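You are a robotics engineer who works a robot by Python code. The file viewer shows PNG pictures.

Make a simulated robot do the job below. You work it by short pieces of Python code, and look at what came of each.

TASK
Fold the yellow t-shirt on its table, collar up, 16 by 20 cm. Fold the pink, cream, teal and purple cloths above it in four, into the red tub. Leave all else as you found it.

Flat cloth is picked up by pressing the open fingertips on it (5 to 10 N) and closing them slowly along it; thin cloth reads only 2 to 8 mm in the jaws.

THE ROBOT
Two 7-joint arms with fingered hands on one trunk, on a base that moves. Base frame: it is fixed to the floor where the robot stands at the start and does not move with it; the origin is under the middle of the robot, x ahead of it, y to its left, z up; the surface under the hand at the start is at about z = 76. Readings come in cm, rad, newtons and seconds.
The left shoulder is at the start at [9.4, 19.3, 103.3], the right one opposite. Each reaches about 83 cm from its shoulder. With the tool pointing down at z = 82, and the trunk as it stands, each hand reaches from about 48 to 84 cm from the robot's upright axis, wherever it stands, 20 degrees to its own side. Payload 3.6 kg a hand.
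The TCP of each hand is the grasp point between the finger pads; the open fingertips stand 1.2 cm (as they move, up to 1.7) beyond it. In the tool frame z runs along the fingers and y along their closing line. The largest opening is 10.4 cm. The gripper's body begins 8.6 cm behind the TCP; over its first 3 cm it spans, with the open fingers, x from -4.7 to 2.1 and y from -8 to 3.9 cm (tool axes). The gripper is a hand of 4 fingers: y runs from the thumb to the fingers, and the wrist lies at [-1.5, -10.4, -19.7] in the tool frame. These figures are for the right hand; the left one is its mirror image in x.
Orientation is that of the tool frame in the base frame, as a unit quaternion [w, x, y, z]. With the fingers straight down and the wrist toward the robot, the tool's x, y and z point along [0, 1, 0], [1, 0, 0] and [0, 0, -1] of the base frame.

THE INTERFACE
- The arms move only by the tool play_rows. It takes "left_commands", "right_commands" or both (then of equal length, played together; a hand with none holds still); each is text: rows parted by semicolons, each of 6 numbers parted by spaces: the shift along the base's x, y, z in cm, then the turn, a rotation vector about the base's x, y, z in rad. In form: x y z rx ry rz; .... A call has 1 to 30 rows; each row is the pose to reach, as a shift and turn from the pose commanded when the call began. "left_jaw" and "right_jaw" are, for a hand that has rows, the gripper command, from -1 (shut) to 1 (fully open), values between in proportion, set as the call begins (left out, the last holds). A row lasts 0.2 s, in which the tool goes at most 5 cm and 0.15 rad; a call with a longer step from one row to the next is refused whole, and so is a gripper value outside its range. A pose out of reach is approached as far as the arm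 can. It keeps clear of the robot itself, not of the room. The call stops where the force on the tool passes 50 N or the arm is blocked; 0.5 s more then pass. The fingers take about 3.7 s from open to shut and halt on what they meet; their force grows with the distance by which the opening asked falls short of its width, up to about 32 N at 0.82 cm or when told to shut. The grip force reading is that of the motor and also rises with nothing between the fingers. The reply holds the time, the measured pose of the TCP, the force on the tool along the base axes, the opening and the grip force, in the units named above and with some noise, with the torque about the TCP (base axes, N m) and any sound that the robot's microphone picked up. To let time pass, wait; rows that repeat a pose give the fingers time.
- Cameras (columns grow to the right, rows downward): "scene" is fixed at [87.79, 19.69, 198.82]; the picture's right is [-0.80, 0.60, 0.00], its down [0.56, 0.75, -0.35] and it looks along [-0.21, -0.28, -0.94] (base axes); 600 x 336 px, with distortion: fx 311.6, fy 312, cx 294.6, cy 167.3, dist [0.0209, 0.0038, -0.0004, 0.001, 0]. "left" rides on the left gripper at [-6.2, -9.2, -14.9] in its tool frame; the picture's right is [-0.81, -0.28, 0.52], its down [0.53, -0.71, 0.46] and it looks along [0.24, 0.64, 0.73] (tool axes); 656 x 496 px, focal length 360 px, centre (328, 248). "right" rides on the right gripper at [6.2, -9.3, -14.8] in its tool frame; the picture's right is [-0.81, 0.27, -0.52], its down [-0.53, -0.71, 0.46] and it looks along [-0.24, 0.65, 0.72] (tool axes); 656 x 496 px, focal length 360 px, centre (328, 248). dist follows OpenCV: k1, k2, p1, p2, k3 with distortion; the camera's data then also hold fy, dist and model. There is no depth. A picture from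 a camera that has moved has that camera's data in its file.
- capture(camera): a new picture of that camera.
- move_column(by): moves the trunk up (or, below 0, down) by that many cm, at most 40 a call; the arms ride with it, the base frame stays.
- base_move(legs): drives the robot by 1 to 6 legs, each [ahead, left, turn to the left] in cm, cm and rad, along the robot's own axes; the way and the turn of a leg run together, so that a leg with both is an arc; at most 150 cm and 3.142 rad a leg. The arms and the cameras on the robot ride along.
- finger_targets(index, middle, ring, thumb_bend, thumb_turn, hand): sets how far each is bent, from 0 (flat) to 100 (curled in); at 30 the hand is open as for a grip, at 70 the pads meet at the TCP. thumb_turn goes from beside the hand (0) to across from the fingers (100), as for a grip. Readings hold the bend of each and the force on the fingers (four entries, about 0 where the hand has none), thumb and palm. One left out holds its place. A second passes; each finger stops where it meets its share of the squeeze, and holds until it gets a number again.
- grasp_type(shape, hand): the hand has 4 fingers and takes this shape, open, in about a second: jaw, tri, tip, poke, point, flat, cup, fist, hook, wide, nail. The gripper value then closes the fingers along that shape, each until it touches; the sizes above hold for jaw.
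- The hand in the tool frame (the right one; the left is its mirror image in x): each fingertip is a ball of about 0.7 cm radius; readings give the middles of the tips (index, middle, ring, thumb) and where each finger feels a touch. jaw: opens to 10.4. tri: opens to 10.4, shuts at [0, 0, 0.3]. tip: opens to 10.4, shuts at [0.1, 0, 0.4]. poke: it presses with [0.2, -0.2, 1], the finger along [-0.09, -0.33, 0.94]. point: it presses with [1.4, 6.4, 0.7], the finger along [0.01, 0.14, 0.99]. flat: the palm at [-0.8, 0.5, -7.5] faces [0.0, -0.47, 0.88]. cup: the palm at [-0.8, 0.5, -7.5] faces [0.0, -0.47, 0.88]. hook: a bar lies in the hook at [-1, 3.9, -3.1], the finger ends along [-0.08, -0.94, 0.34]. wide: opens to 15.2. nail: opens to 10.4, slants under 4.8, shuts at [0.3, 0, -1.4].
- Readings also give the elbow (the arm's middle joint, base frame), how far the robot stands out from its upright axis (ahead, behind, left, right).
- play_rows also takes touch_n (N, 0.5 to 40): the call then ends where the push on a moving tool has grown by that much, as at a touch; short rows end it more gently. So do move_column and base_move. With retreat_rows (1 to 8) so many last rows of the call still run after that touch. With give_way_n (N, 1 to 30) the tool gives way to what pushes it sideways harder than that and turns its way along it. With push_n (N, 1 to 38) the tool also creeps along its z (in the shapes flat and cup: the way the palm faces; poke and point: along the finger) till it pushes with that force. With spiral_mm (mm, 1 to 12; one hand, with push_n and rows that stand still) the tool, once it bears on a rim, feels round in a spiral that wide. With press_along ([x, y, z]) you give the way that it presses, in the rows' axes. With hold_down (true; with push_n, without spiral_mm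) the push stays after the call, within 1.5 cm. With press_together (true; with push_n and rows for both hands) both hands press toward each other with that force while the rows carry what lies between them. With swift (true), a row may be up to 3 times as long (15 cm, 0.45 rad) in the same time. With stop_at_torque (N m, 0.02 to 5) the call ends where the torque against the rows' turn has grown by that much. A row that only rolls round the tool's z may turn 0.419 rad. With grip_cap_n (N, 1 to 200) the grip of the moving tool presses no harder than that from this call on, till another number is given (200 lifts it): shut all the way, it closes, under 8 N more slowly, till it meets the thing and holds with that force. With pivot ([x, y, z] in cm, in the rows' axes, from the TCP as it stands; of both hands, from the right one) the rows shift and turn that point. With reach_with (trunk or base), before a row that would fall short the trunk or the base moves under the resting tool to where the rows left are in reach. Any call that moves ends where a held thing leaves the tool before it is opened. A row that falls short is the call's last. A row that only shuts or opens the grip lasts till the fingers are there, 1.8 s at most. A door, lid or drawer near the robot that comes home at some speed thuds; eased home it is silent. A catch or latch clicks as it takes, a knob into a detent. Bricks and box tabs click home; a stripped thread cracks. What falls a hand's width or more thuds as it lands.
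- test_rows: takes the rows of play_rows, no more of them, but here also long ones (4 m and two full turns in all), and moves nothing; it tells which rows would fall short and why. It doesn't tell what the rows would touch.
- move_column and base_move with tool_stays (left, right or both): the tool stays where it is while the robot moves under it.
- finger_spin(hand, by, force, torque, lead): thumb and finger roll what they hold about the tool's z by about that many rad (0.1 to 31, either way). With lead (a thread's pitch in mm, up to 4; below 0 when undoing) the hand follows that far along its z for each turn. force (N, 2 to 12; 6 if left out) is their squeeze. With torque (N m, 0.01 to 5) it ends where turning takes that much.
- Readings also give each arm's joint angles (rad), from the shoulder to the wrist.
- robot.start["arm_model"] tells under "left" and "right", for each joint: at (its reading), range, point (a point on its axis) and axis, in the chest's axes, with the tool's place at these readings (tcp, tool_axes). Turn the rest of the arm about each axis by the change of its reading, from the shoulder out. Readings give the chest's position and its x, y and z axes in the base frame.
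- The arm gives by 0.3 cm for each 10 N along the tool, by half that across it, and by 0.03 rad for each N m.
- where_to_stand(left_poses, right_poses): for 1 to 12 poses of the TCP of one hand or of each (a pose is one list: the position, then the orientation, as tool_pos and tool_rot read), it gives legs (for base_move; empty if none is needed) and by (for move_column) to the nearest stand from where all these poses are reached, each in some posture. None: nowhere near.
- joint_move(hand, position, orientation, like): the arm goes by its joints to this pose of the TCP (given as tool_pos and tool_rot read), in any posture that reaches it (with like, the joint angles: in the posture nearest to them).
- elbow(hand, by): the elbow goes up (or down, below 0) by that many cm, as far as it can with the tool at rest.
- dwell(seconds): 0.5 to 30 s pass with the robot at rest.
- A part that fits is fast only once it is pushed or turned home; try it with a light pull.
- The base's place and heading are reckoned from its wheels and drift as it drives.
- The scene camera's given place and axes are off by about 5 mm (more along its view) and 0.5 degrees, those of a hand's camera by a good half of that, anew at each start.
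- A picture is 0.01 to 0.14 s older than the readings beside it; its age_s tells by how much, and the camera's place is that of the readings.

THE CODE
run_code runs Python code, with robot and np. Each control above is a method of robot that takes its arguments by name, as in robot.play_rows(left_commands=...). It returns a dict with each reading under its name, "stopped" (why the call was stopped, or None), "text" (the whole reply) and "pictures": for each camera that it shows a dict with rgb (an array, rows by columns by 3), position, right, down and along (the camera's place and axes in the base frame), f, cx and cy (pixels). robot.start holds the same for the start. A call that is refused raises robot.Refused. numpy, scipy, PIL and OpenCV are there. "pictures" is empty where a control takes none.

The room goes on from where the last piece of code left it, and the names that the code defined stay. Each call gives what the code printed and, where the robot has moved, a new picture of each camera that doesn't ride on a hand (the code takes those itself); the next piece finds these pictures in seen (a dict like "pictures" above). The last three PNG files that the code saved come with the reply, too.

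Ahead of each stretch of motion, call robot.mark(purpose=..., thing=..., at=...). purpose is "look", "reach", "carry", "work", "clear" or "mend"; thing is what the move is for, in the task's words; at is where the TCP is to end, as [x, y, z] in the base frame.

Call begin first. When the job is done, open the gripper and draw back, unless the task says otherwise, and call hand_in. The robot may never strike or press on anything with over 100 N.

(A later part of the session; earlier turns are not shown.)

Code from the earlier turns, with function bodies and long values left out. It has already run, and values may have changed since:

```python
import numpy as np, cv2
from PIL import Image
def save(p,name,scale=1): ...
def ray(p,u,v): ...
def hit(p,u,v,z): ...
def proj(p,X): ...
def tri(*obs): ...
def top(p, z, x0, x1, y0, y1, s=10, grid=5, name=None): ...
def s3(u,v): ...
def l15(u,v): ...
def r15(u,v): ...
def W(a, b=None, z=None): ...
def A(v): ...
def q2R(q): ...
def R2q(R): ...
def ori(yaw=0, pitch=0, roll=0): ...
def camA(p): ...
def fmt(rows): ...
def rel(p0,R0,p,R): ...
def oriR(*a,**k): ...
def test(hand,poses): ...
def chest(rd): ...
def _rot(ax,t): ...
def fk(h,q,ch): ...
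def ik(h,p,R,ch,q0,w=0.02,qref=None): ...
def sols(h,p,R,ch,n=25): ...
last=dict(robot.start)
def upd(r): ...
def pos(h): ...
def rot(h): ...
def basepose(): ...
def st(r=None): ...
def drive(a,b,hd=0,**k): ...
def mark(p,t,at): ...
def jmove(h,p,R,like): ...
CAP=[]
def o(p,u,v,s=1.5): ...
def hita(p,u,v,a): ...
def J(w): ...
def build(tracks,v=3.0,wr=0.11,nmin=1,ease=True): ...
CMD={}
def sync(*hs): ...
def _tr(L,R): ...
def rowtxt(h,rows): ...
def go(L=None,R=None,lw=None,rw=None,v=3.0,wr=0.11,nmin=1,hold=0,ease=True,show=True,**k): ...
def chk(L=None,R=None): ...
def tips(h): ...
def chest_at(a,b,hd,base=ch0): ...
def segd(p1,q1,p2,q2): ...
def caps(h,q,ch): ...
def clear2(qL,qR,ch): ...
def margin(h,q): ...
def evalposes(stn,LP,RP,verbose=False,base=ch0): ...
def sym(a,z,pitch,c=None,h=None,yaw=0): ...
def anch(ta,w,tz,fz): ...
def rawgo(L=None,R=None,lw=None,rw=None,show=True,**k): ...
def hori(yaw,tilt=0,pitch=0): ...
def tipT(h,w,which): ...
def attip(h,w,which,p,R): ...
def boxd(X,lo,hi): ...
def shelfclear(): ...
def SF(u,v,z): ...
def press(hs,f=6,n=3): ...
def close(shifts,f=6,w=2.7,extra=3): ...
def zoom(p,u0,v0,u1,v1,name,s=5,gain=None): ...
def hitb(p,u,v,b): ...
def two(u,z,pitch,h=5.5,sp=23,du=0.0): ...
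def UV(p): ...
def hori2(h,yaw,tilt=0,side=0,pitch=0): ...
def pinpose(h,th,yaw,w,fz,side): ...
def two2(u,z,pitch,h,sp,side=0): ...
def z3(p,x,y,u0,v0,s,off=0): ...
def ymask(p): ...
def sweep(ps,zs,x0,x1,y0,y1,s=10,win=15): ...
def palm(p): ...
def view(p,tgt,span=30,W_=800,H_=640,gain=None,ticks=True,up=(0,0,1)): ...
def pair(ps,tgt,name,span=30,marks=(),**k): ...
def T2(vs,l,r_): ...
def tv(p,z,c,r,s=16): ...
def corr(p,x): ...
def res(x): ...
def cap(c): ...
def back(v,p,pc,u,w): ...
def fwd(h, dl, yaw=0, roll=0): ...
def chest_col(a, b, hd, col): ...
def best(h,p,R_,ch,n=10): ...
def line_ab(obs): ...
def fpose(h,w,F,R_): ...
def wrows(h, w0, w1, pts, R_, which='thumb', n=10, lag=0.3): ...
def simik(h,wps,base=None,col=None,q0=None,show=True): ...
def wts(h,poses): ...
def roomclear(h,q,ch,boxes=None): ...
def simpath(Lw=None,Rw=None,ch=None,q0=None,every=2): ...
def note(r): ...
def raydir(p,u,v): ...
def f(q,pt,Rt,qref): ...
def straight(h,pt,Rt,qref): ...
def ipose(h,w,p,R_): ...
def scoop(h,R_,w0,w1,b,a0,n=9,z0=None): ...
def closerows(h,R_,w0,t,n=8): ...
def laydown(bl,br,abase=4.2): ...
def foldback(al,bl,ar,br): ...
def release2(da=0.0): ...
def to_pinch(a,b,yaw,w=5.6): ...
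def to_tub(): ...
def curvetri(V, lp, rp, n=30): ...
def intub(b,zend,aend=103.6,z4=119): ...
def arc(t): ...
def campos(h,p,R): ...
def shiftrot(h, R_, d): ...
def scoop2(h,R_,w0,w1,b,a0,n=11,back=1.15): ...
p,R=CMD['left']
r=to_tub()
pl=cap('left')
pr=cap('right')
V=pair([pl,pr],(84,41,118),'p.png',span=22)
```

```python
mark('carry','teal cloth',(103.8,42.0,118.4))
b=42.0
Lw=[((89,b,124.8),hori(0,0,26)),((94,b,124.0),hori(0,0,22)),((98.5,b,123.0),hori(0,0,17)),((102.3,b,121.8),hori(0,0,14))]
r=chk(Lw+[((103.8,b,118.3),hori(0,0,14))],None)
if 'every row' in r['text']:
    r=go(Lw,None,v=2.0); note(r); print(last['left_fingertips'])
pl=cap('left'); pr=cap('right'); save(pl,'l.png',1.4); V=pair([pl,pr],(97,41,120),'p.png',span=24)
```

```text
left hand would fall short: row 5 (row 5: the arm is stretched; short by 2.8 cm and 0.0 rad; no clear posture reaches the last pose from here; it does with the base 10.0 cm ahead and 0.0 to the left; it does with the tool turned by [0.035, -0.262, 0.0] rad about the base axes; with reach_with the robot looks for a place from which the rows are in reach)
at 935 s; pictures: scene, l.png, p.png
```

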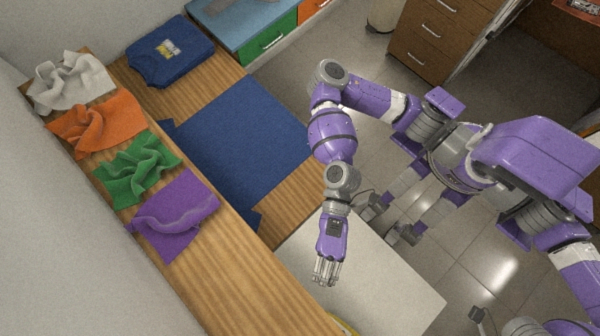

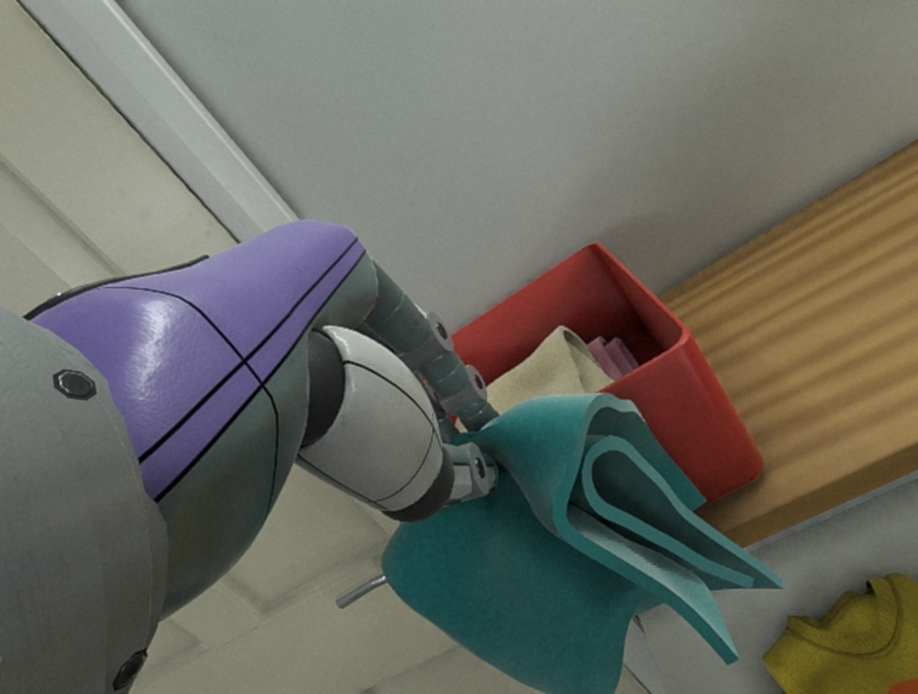

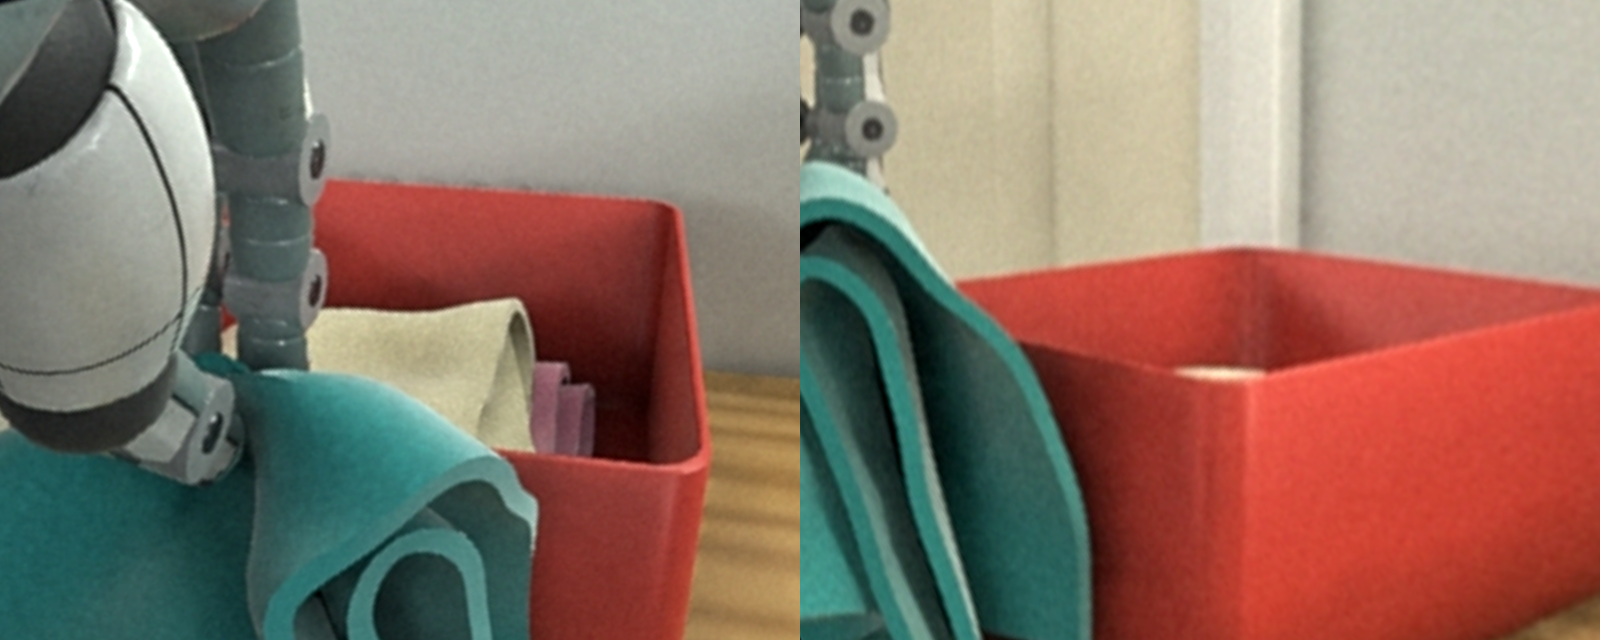

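```python
for pt in (18,20,22):
    Lw=[((89,b,124.8),hori(0,0,27)),((94,b,124.0),hori(0,0,25)),((98.5,b,123.0),hori(0,0,pt+2)),((102.3,b,121.8),hori(0,0,pt))]
    r=chk(Lw+[((103.9,b,118.0),hori(0,0,pt))],None)
    if 'every row' in r['text']: break
print(pt)
if 'every row' in r['text']:
    r=go(Lw,None,v=2.0); note(r); print(last['left_fingertips'])
pl=cap('left'); pr=cap('right'); save(pl,'l.png',1.4); V=pair([pl,pr],(97,41,120),'p.png',span=24)
```

```text
every row is in reach
18
t 938.4 base [23.64 22.27  0.01] trunk [-40.4, 13.2]
  left [102.22  41.98 121.88] F [-0.6  0.8 -0.4] w 0.15 g 4.7 ff [0.0, 0.0, 0.0, 0.0, 0.0, 0.1] q [ 2.4   0.33 -1.51  0.61  1.33 -1.01  0.34] el [ 60.  49. 127.]
  right [ 81.89  12.19 123.02] F [-0.   0.5  1.2] w 3.07 g 0.0 ff [0.0, 0.0, 0.1, 0.0, 0.0, 0.0] q [ 2.65  1.03 -1.82  2.01  1.03 -0.49  0.93] el [ 47. -22. 127.]
NOTE: ["left joints allow a turn about the tool's z of: [0.175, -0.524]"]
[[-0.59, 0.76, 0.29], [1.22, 0.75, 0.33], [2.74, 0.07, 0.03], [0.33, -1.03, 0.32]]
at 939 s; pictures: scene, l.png, p.png
```

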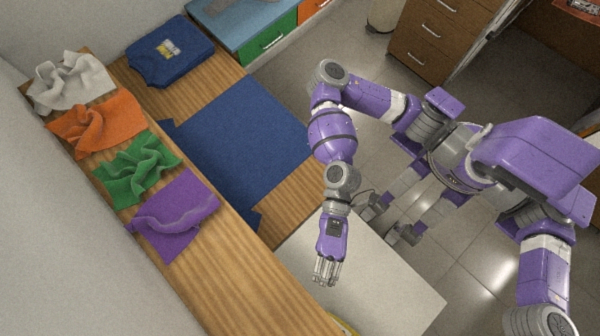

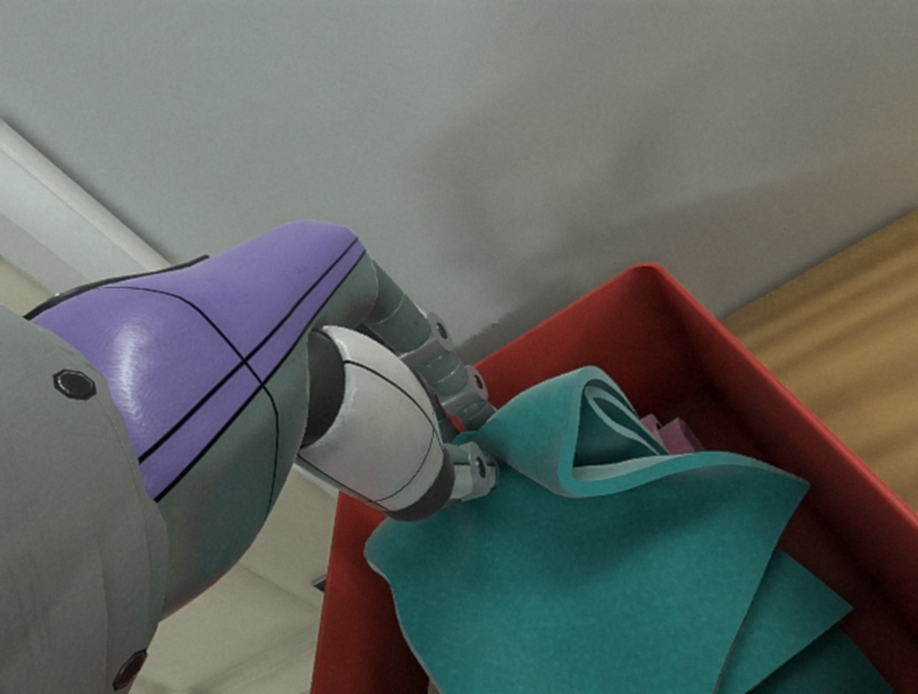

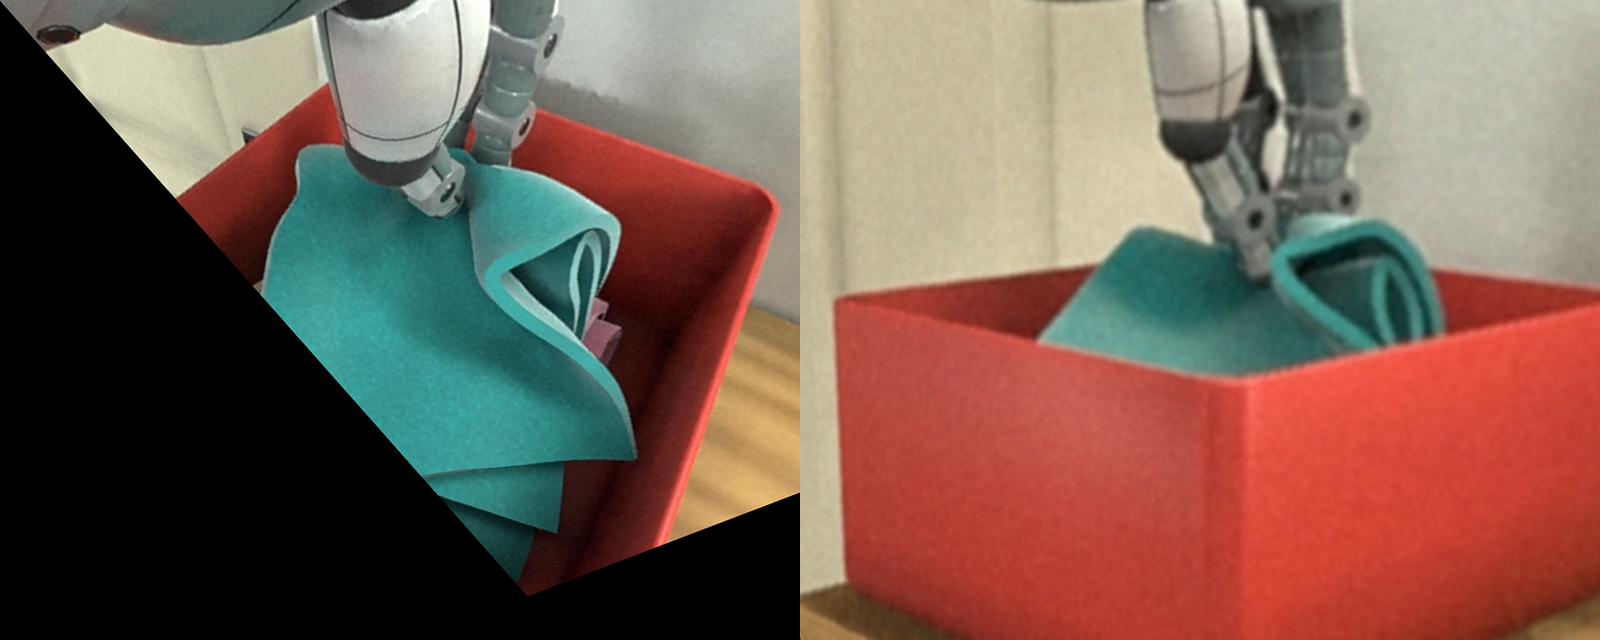

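```python
k=1.4
for z in (116,117,118): print(z,'C1',hit(pl,808/k,484/k,z).round(1),'C2',hit(pl,853/k,607/k,z).round(1),'C3side',hit(pl,890/k,690/k,z).round(1),hit(pl,843/k,630/k,z).round(1),'C1 edge',hit(pl,718/k,690/k,z).round(1),'fold',hit(pl,430/k,685/k,z+1).round(1))
print('ridge',T2(V,(612,215),(1385,222)),'inner',T2(V,(595,232),(1388,260)),'kink',T2(V,(487,280),(1280,250)))
```

```text
116 C1 [ 98.8  33.  116. ] C2 [ 95.2  34.3 116. ] C3side [ 93.3  34.8 116. ] [ 94.8  34.8 116. ] C1 edge [ 94.6  38.5 116. ] fold [ 97.5  47.7 117. ]
117 C1 [ 98.2  33.2 117. ] C2 [ 94.8  34.4 117. ] C3side [ 93.1  34.8 117. ] [ 94.4  34.9 117. ] C1 edge [ 94.2  38.4 117. ] fold [ 97.  47. 118.]
118 C1 [ 97.6  33.3 118. ] C2 [ 94.4  34.4 118. ] C3side [ 92.8  34.9 118. ] [ 94.1  34.9 118. ] C1 edge [ 93.9  38.2 118. ] fold [ 96.4  46.3 119. ]
ridge (array([100.8,  36.9, 123.1]), [0.17, 0.17]) inner (array([101.4,  37.2, 121.9]), [0.16, 0.16]) kink (array([ 98. ,  38.8, 122.2]), [0.08, 0.08])
at 939 s; pictures: none, as the robot has not moved
```

```python
r=go([((103.3,42.0,120.3),hori(2,0,18)),((103.9,42.0,118.4),hori(3,0,18))],None,v=1.0,touch_n=4,show=False); st(r)
p2=cap('left'); pr=cap('right'); save(p2,'l.png',1.4); V=pair([pl,p2],(97,37,118),'p.png',span=16)
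```

```text
t 940.5 base [23.64 22.27  0.01] trunk [-40.4, 13.2]
  left [103.83  42.01 118.51] F [0.7 0.6 1.5] w 0.15 g 4.9 ff [0.1, 0.0, 0.0, 0.0, 0.0, 0.1] q [ 2.34  0.29 -1.52  0.55  1.29 -0.95  0.38] el [ 60.  48. 126.]
  right [ 81.9   12.17 123.01] F [-0.2  0.5  0.9] w 3.07 g 0.0 ff [0.1, 0.0, 0.0, 0.0, 0.0, 0.1] q [ 2.65  1.03 -1.82  2.01  1.03 -0.49  0.93] el [ 47. -22. 127.]
at 941 s; pictures: scene, l.png, p.png
```

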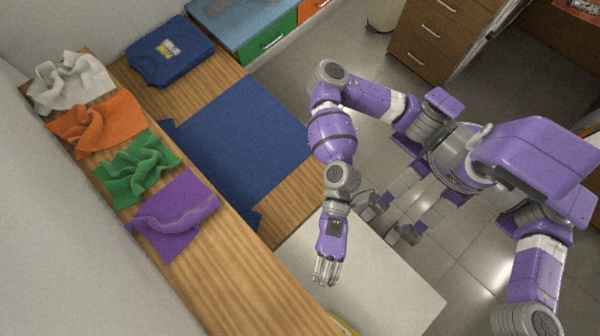

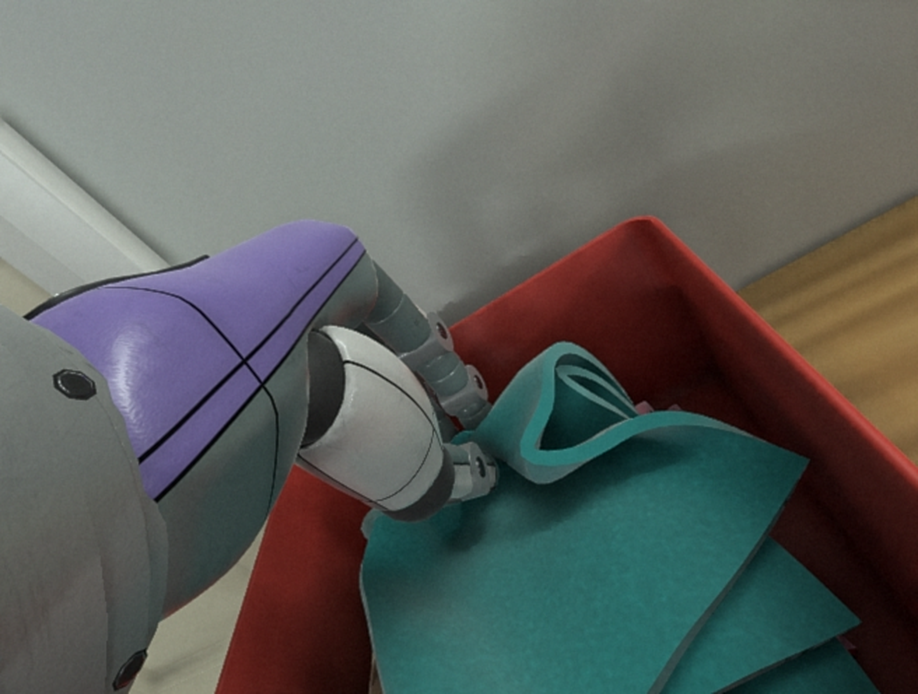

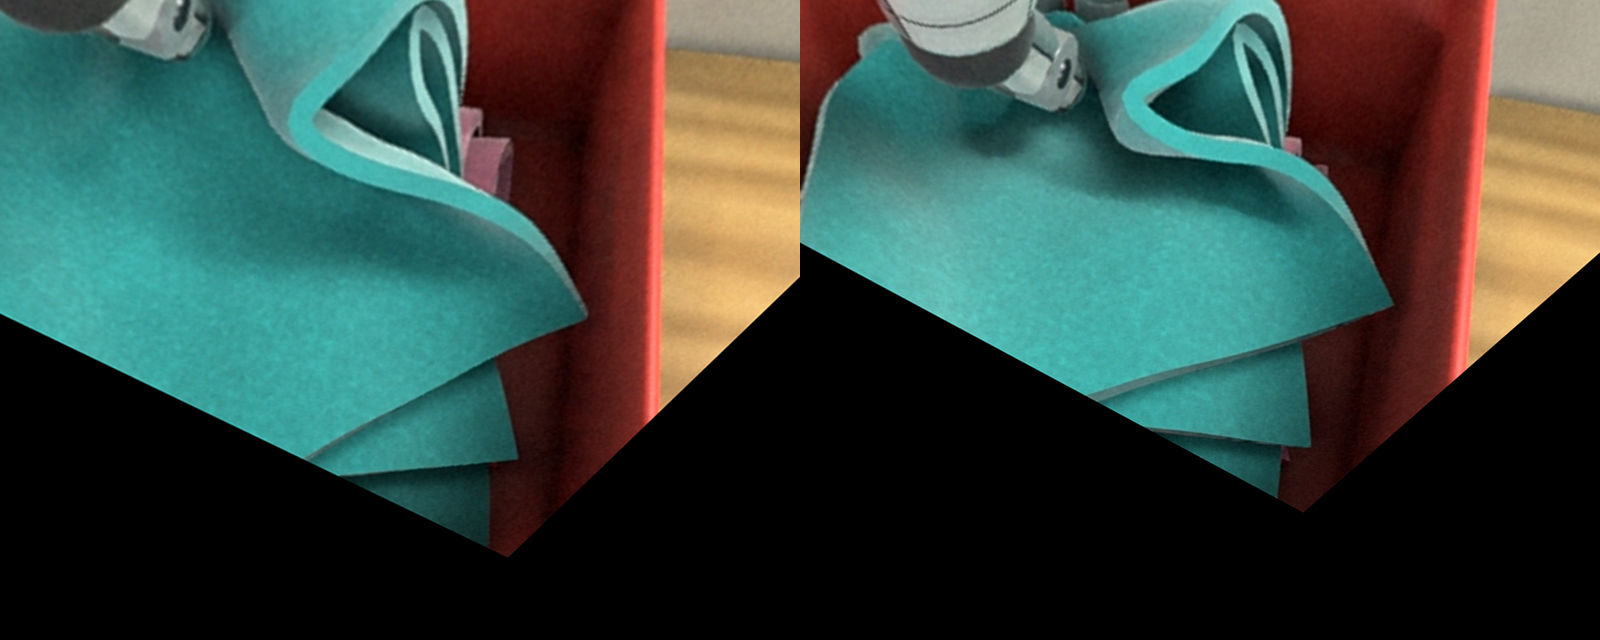

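```python
mark('clear','teal cloth',(95.5,42,128))
p,R=CMD['left']
r=go([p+[-0.1,0,0.4],p+[-0.4,0,1.0]],None,lw=3.0,v=0.2,nmin=6,ease=False,show=False)
r=go([(p+[-1.2,0,4.5],R),((99.5,41,125),hori(6,0,13))],None,v=2.0,show=False)
p2=cap('left')
r=go([((95.5,41.5,128),hori(2,0,7))],None,v=2.5)
p3=cap('left'); save(p3,'l.png',1.5); V=pair([p2,p3],(98,40,117),'p.png',span=22)
```

```text
t 945.4 base [23.64 22.28  0.01] trunk [-40.4, 13.2]
  left [ 95.41  41.51 128.11] F [ 0.2  0.9 -0.8] w 3.17 g 0.0 ff [0.1, 0.1, 0.0, 0.0, 0.0, 0.0] q [ 2.56  0.28 -1.5   0.54  1.42 -1.35  0.3 ] el [ 58.  47. 132.]
  right [ 81.89  12.2  123.01] F [-0.4  0.5  1. ] w 3.07 g 0.0 ff [0.1, 0.0, 0.1, 0.0, 0.0, 0.1] q [ 2.64  1.03 -1.83  2.01  1.03 -0.49  0.94] el [ 47. -22. 127.]
at 945 s; pictures: scene, l.png, p.png
```

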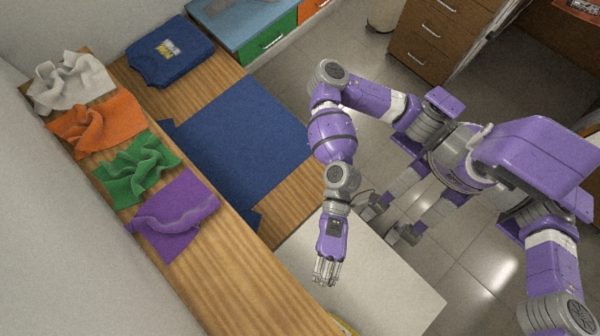

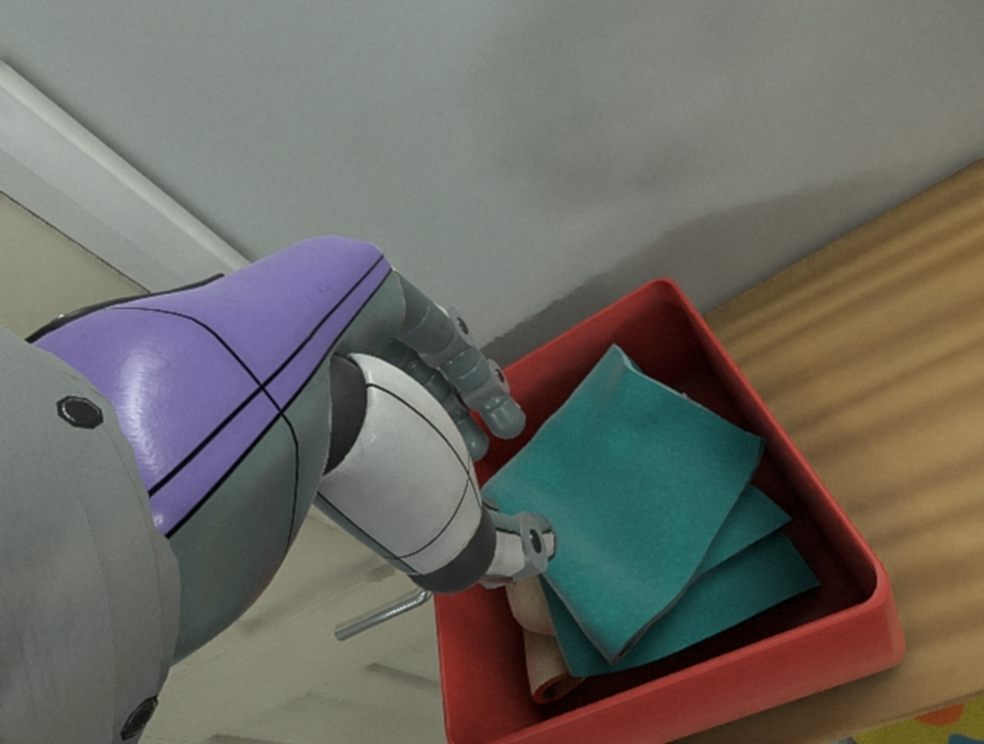

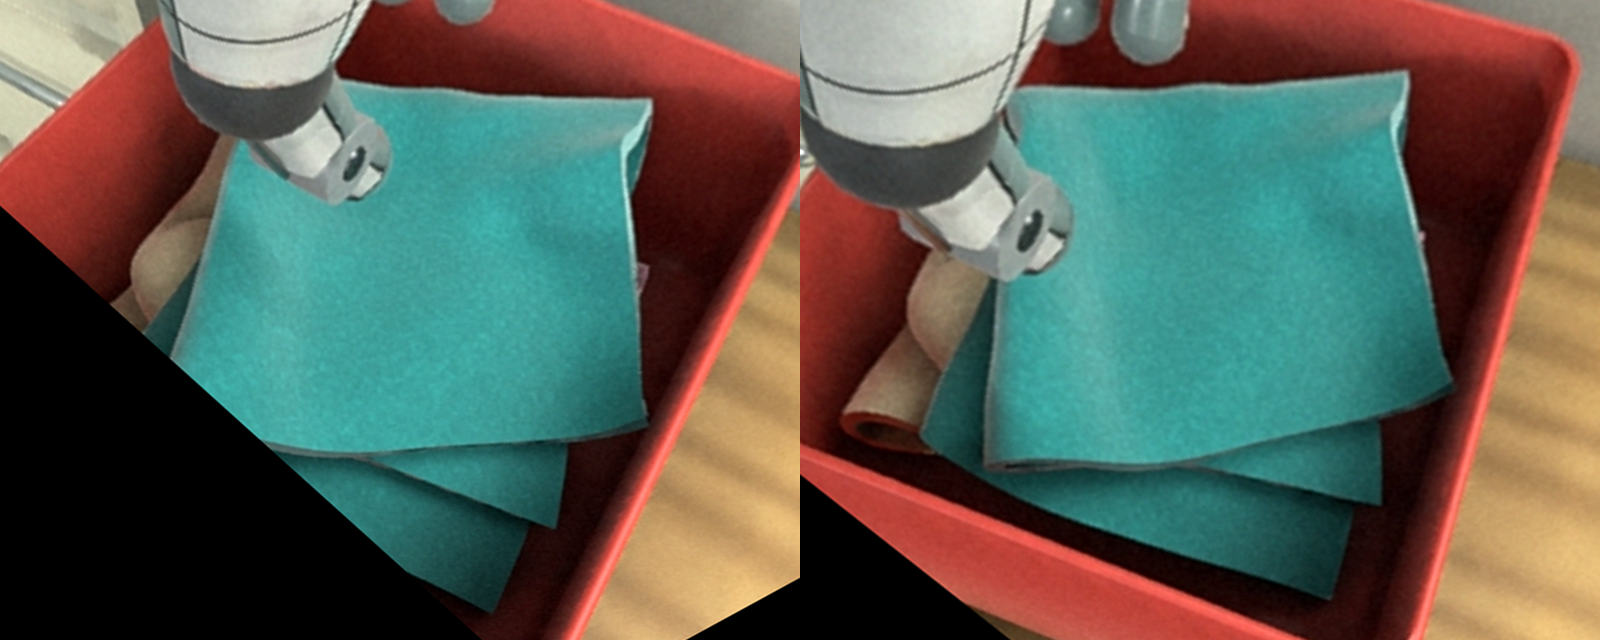

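```python
print('C1',T2(V,(647,427),(1452,388)),'C2',T2(V,(556,528),(1381,505)),'C3',T2(V,(492,612),(1329,599)))
print('ridge R',T2(V,(651,100),(1408,72)),'kink',T2(V,(624,150),(1394,124)))
for z in (118,119,120): print(z,'upper fold end',hit(V[1],988-800,467,z).round(1),'lower fold end',hit(V[1],922-800,436,z-1).round(1),'far left',hit(V[1],1015-800,92,z).round(1))
e=curvetri(V,[(200,290),(215,200)],[(988,460),(990,350),(1000,280),(1018,150)])
print('cross',T2(V,(365,457),(1195,463)))
im=top(p3,118,88,110,30,53,s=35,grid=2,name='t.png')
```

```text
C1 (array([100. ,  32.8, 114.1]), [0.0, 0.0]) C2 (array([ 96.5,  33.7, 112.2]), [0.06, 0.06]) C3 (array([ 94. ,  34.3, 110. ]), [0.04, 0.04])
ridge R (array([105.8,  36.7, 120.2]), [0.05, 0.05]) kink (array([103.6,  36.6, 120.5]), [0.01, 0.01])
118 upper fold end [ 91.8  43.2 118. ] lower fold end [ 92.3  45.5 117. ] far left [103.   47.8 118. ]
119 upper fold end [ 91.5  42.9 119. ] lower fold end [ 92.   45.1 118. ] far left [102.2  47.3 119. ]
120 upper fold end [ 91.2  42.5 120. ] lower fold end [ 91.6  44.7 119. ] far left [101.4  46.7 120. ]
(200, 290) [993. 321.] (array([ 96. ,  45.3, 117.1]), [0.0, 0.0])
(215, 200) [1007.  229.] (array([ 97. ,  44.8, 120.3]), [0.0, 0.0])
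cross (array([ 94. ,  38.7, 117.1]), [0.06, 0.06])
at 945 s; pictures: t.png
```

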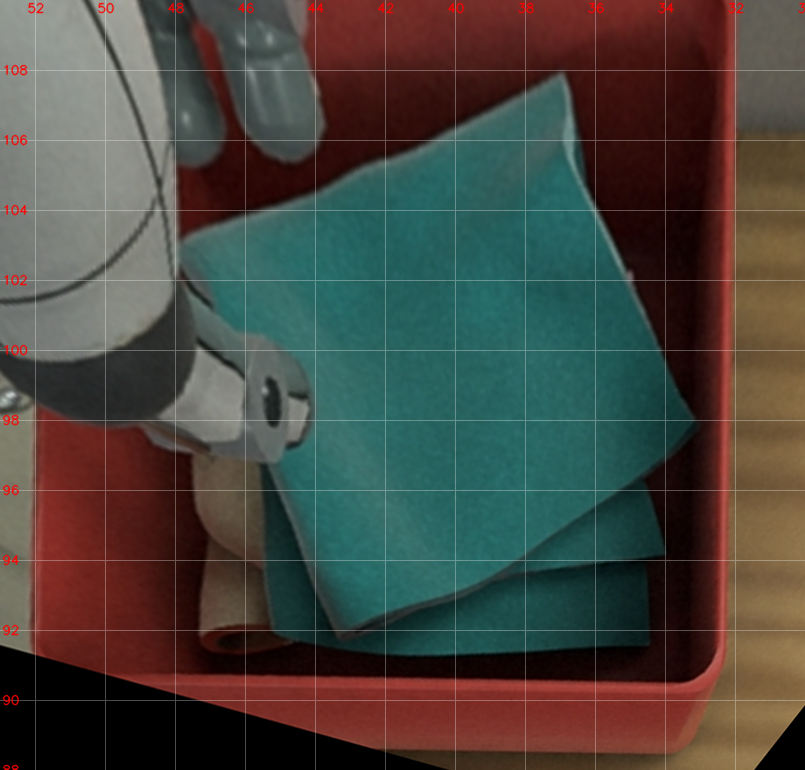

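```python
R0=hori(12,0,8); R1=hori(-14,0,6)
p0=np.array((99.9,39.0,117.45)); p1=np.array((96.8,40.6,117.45))
Lw=[((98.5,39.8,123),hori(9,0,8)),((99.9,39.0,119.5),R0),((99.9,39.0,118.2),R0)]
r=chk(Lw+[(p0,R0),(p1,R1)],None)
mark('work','teal cloth',p1)
if 'every row' in r['text']:
    r=go(Lw,None,lw=1.6,v=2.2,hold=1); print(tips('left').round(1))
    f0=A(last['left_wrist_force']).copy()
    r=go([(p0-[0,0,0.4],R0)],None,v=0.25,touch_n=1.8,ease=False,show=False); print(pos('left'),A(last['left_wrist_force'])-f0)
    p4=cap('left'); save(p4,'l0.png',1.3)
```

```text
every row is in reach
t 947.6 base [23.64 22.27  0.01] trunk [-40.4, 13.2]
  left [ 99.87  38.94 118.27] F [0.3 0.9 0.5] w 1.8 g 5.6 ff [0.0, 0.0, 0.0, 0.0, 0.0, 0.1] q [ 2.38  0.23 -1.56  0.59  1.26 -1.21  0.61] el [ 60.  46. 127.]
  right [ 81.89  12.17 123.01] F [-0.3  0.6  0.6] w 3.07 g 0.1 ff [0.0, 0.0, 0.0, 0.0, 0.0, 0.0] q [ 2.64  1.03 -1.83  2.01  1.03 -0.49  0.94] el [ 47. -22. 127.]
[[101.3  38.6 118.1]
 [100.9  40.3 118.2]
 [100.3  41.7 118.4]
 [ 98.7  38.7 118. ]]
t: 949.3
left_tool_pos: [94.46, 50.68, 117.64]
left_tool_rot: [0.051, 0.581, 0.811, 0.048]
left_wrist_force: [0.9, 0.4, 1.7]
left_torque: [-0.11, 0.02, -0.09]
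left_width: 1.18
left_grip_force: 0.5
left_shape: jaw
left_bend: [66.0, 67.0, 70.0, 66.0, 100.0]
left_finger forces: [0.1, 0.0, 0.0, 0.1, 0.0, 0.1]
left_fingertips: [[-0.53, 1.36, 0.37], [1.12, 1.18, 0.25], [2.68, 0.69, 0.01], [-0.03, -1.23, 0.3]]
left_joint angles: [2.374, 0.248, -1.555, 0.63, 1.253, -1.21, 0.634]
left_elbow: [54.3, 53.2, 126.8]
right_tool_pos: [79.85, 21.89, 123.01]
right_tool_rot: [0.151, 0.397, 0.846, 0.323]
right_wr
[ 99.84771841  39.00752656 117.64      ] [ 0.63510994 -0.58020286  1.2       ]
at 949 s; pictures: scene, l0.png
```

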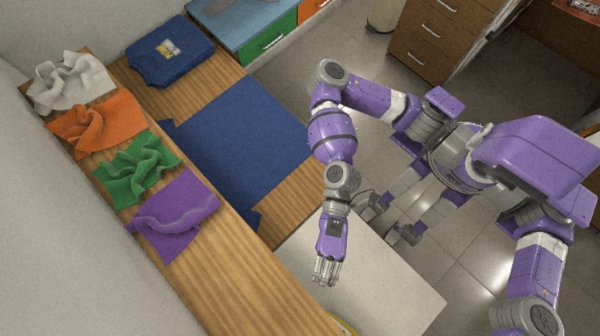

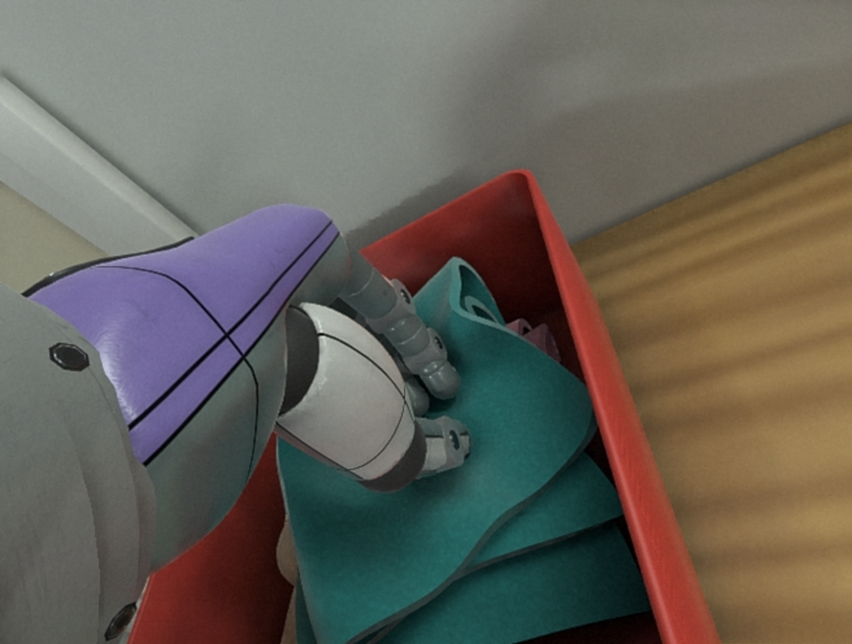

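```python
p0=np.array((99.85,39.0,117.52)); p1=np.array((96.8,40.6,117.52))
rows=[(p0+(p1-p0)*t,hori(12-26*t,0,8-2*t)) for t in np.r_[np.linspace(0.08,1,10),1]]
r=rawgo(rows,None); print(tips('left').round(1))
p5=cap('left'); save(p5,'l0.png',1.3)
im=top(p5,117.5,88,110,30,53,s=35,grid=2,name='t.png')
```

```text
t 951.7 base [23.64 22.27  0.01] trunk [-40.5, 13.1]
  left [ 96.78  40.58 117.52] F [ 1.5 -0.5  1.7] w 1.16 g 0.6 ff [0.0, 0.0, 0.0, 0.0, 0.0, 0.0] q [ 2.33  0.44 -1.41  0.82  1.43 -1.2   0.15] el [ 59.  52. 126.]
  right [ 81.9   12.16 123.01] F [-0.4  0.8  0.7] w 3.07 g 0.0 ff [0.0, 0.1, 0.0, 0.0, 0.1, 0.0] q [ 2.64  1.03 -1.83  2.01  1.03 -0.49  0.94] el [ 47. -22. 127.]
[[ 97.9  39.7 117.2]
 [ 98.2  41.4 117.4]
 [ 98.1  43.  117.7]
 [ 95.5  40.8 117.1]]
at 952 s; pictures: scene, l0.png, t.png
```

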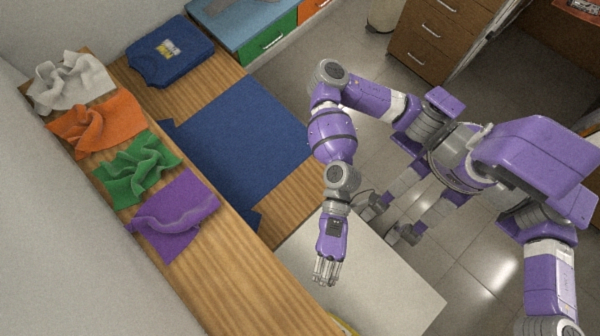

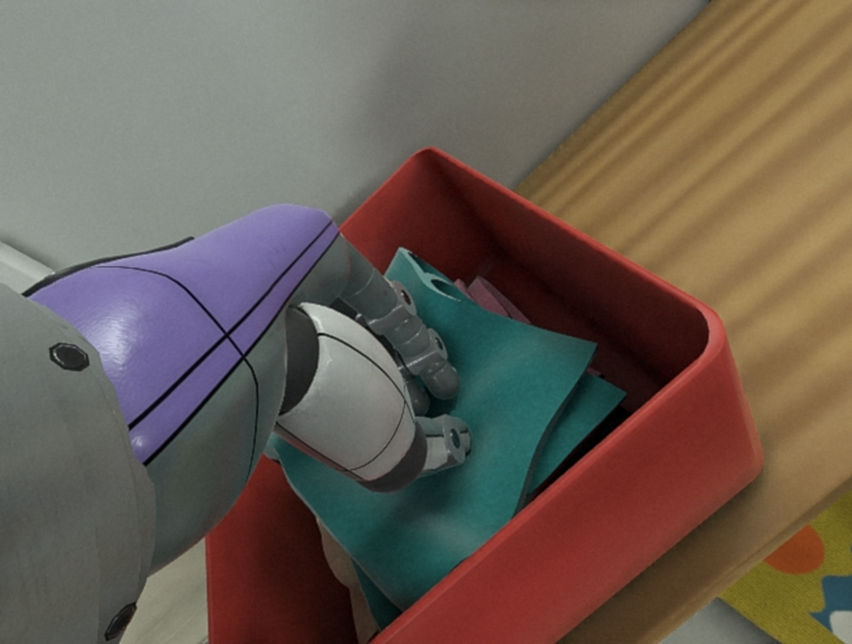

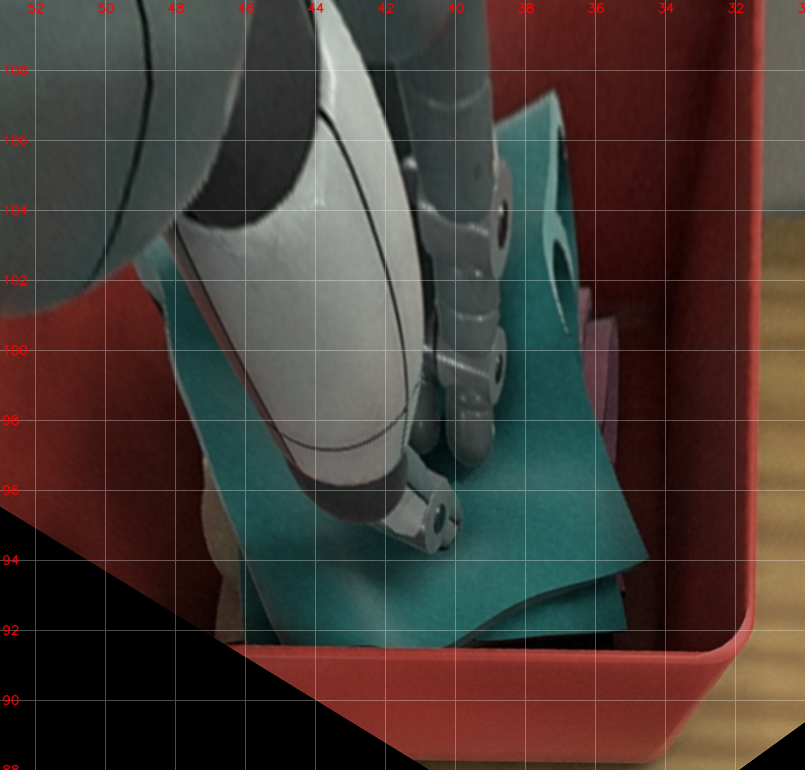

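```python
p0=CMD['left'][0].copy(); p1=np.array((96.9,42.0,117.55))
rows=[(p0+(p1-p0)*t,hori(-14-8*t,0,6)) for t in np.r_[np.linspace(0.2,1,5),1]]
mark('work','teal cloth',p1)
r=rawgo(rows,None); p6=cap('left')
mark('clear','teal cloth',(93.5,42.5,128))
r=go([((96.9,42,120.5),hori(-20,0,6)),((96,42,125),hori(-8,0,7)),((93.5,42.5,128),hori(0,0,9))],None,lw=2.0,v=2.5); note(r)
p7=cap('left'); V=pair([p6,p7],(97,40,117),'p.png',span=22)
im=top(p7,117.5,88,110,30,53,s=35,grid=2,name='t.png')
```

```text
t 954.0 base [23.64 22.27  0.01] trunk [-40.5, 13.1]
  left [ 96.83  41.94 117.56] F [ 0.3 -0.8  1.5] w 1.16 g 0.5 ff [0.0, 0.1, 0.1, 0.0, 0.0, 0.0] q [ 2.32  0.44 -1.35  0.71  1.51 -1.22 -0.11] el [ 59.  52. 125.]
  right [ 81.88  12.14 123.02] F [-0.5  0.5  0.9] w 3.07 g 0.2 ff [0.0, 0.0, 0.0, 0.0, 0.0, 0.0] q [ 2.64  1.03 -1.83  2.01  1.03 -0.49  0.94] el [ 47. -22. 127.]
t 956.2 base [23.64 22.27  0.01] trunk [-40.5, 13.1]
  left [ 93.37  42.47 127.93] F [ 0.3  0.8 -0.2] w 2.07 g 0.0 ff [0.0, 0.0, 0.0, 0.0, 0.0, 0.0] q [ 2.54  0.46 -1.46  0.87  1.37 -1.36  0.42] el [ 57.  53. 131.]
  right [ 81.89  12.17 123.02] F [-0.3  0.3  0.5] w 3.07 g 0.1 ff [0.0, 0.0, 0.0, 0.0, 0.0, 0.0] q [ 2.64  1.03 -1.83  2.01  1.03 -0.49  0.94] el [ 47. -22. 127.]
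NOTE: ["left joints allow a turn about the tool's z of: [0.524, -0.873]"]
at 956 s; pictures: scene, p.png, t.png
```

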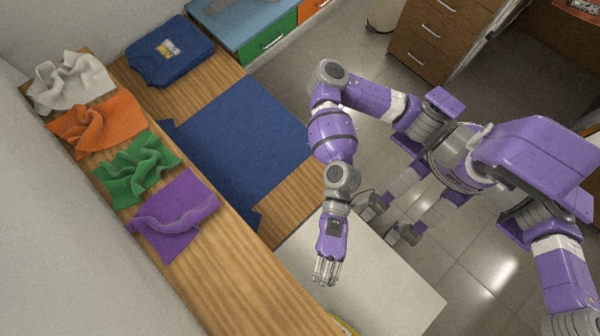

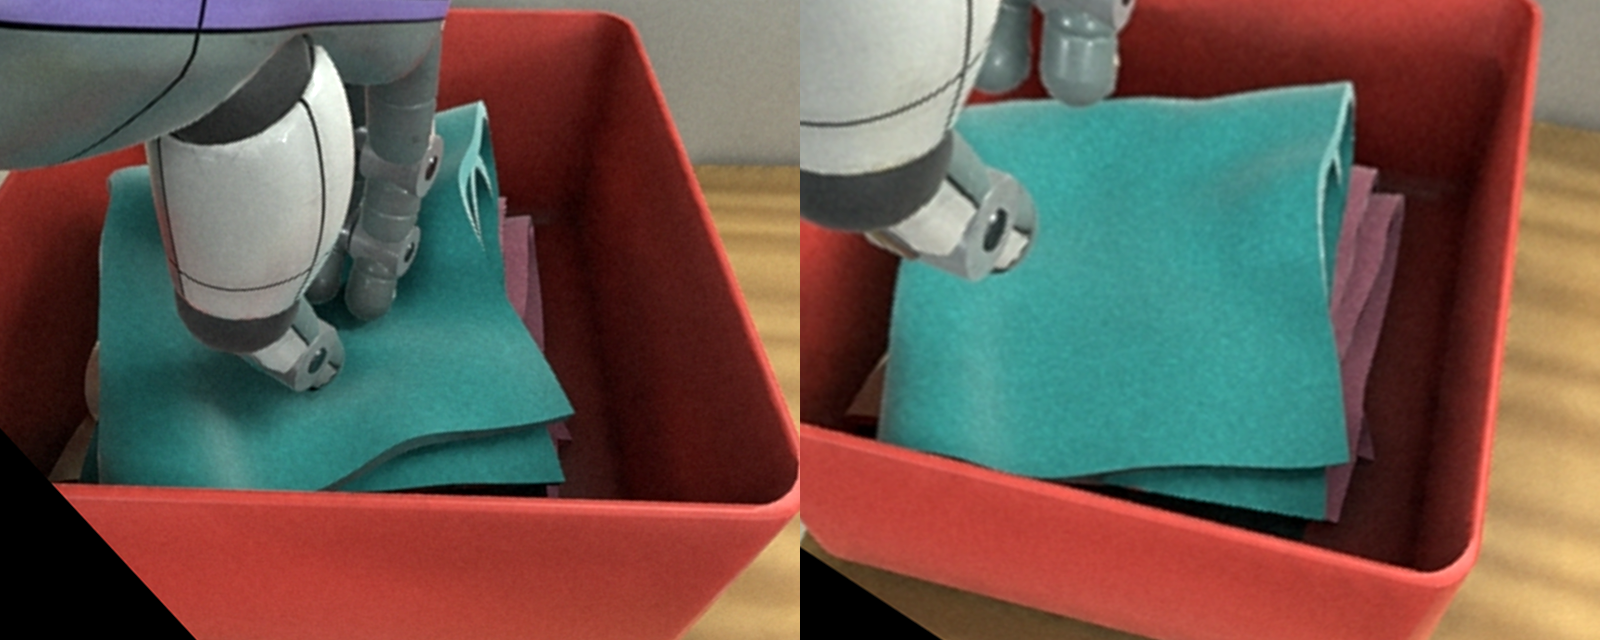

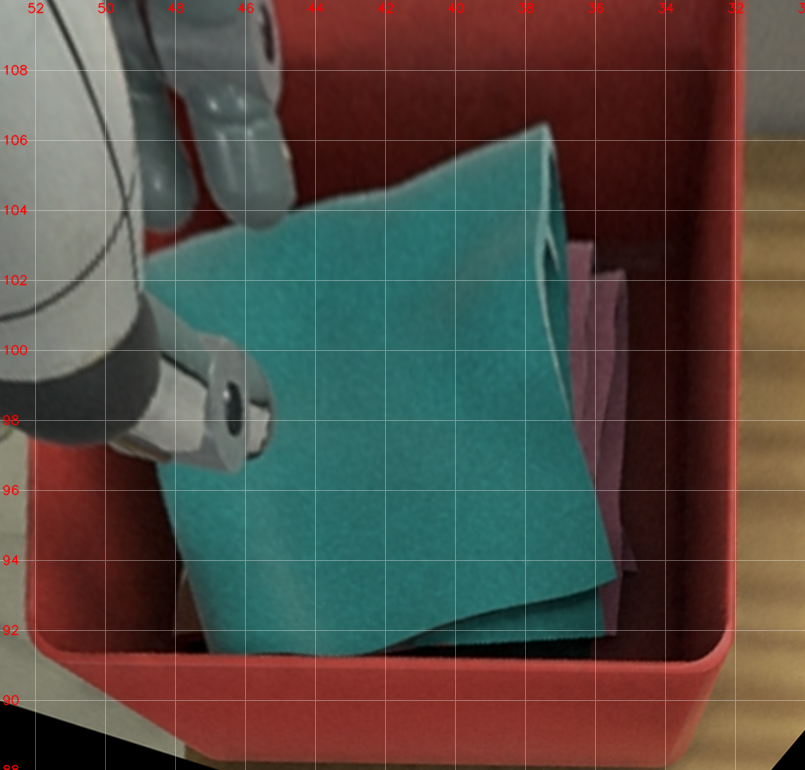

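```python
print('C1',T2(V,(573,412),(1349,463)),'C2',T2(V,(564,483),(1327,518)),'ridge',T2(V,(481,102),(1348,83)),'inner ridge',T2(V,(477,165),(1335,165)))
V3=pair([p6,p7],(92,37,115.5),'p.png',span=8,gain=3.2)
ps=cap('scene'); top(ps,111.8,84,116,-48,-8,s=26,name='t.png')
# earlier side views of the purple
zoom(CAP[[i for i,(c,t,p) in enumerate(CAP) if c=='right' and 894<t<897][0]][2],380,370,656,496,'z.png',s=5)
```

```text
C1 (array([ 94.1,  35.5, 116.6]), [0.24, 0.24]) C2 (array([ 93.1,  35.6, 115. ]), [0.12, 0.12]) ridge (array([105.1,  37.4, 118.8]), [0.04, 0.04]) inner ridge (array([102.8,  37.5, 117.8]), [0.21, 0.21])
at 956 s; pictures: p.png, t.png, z.png
```

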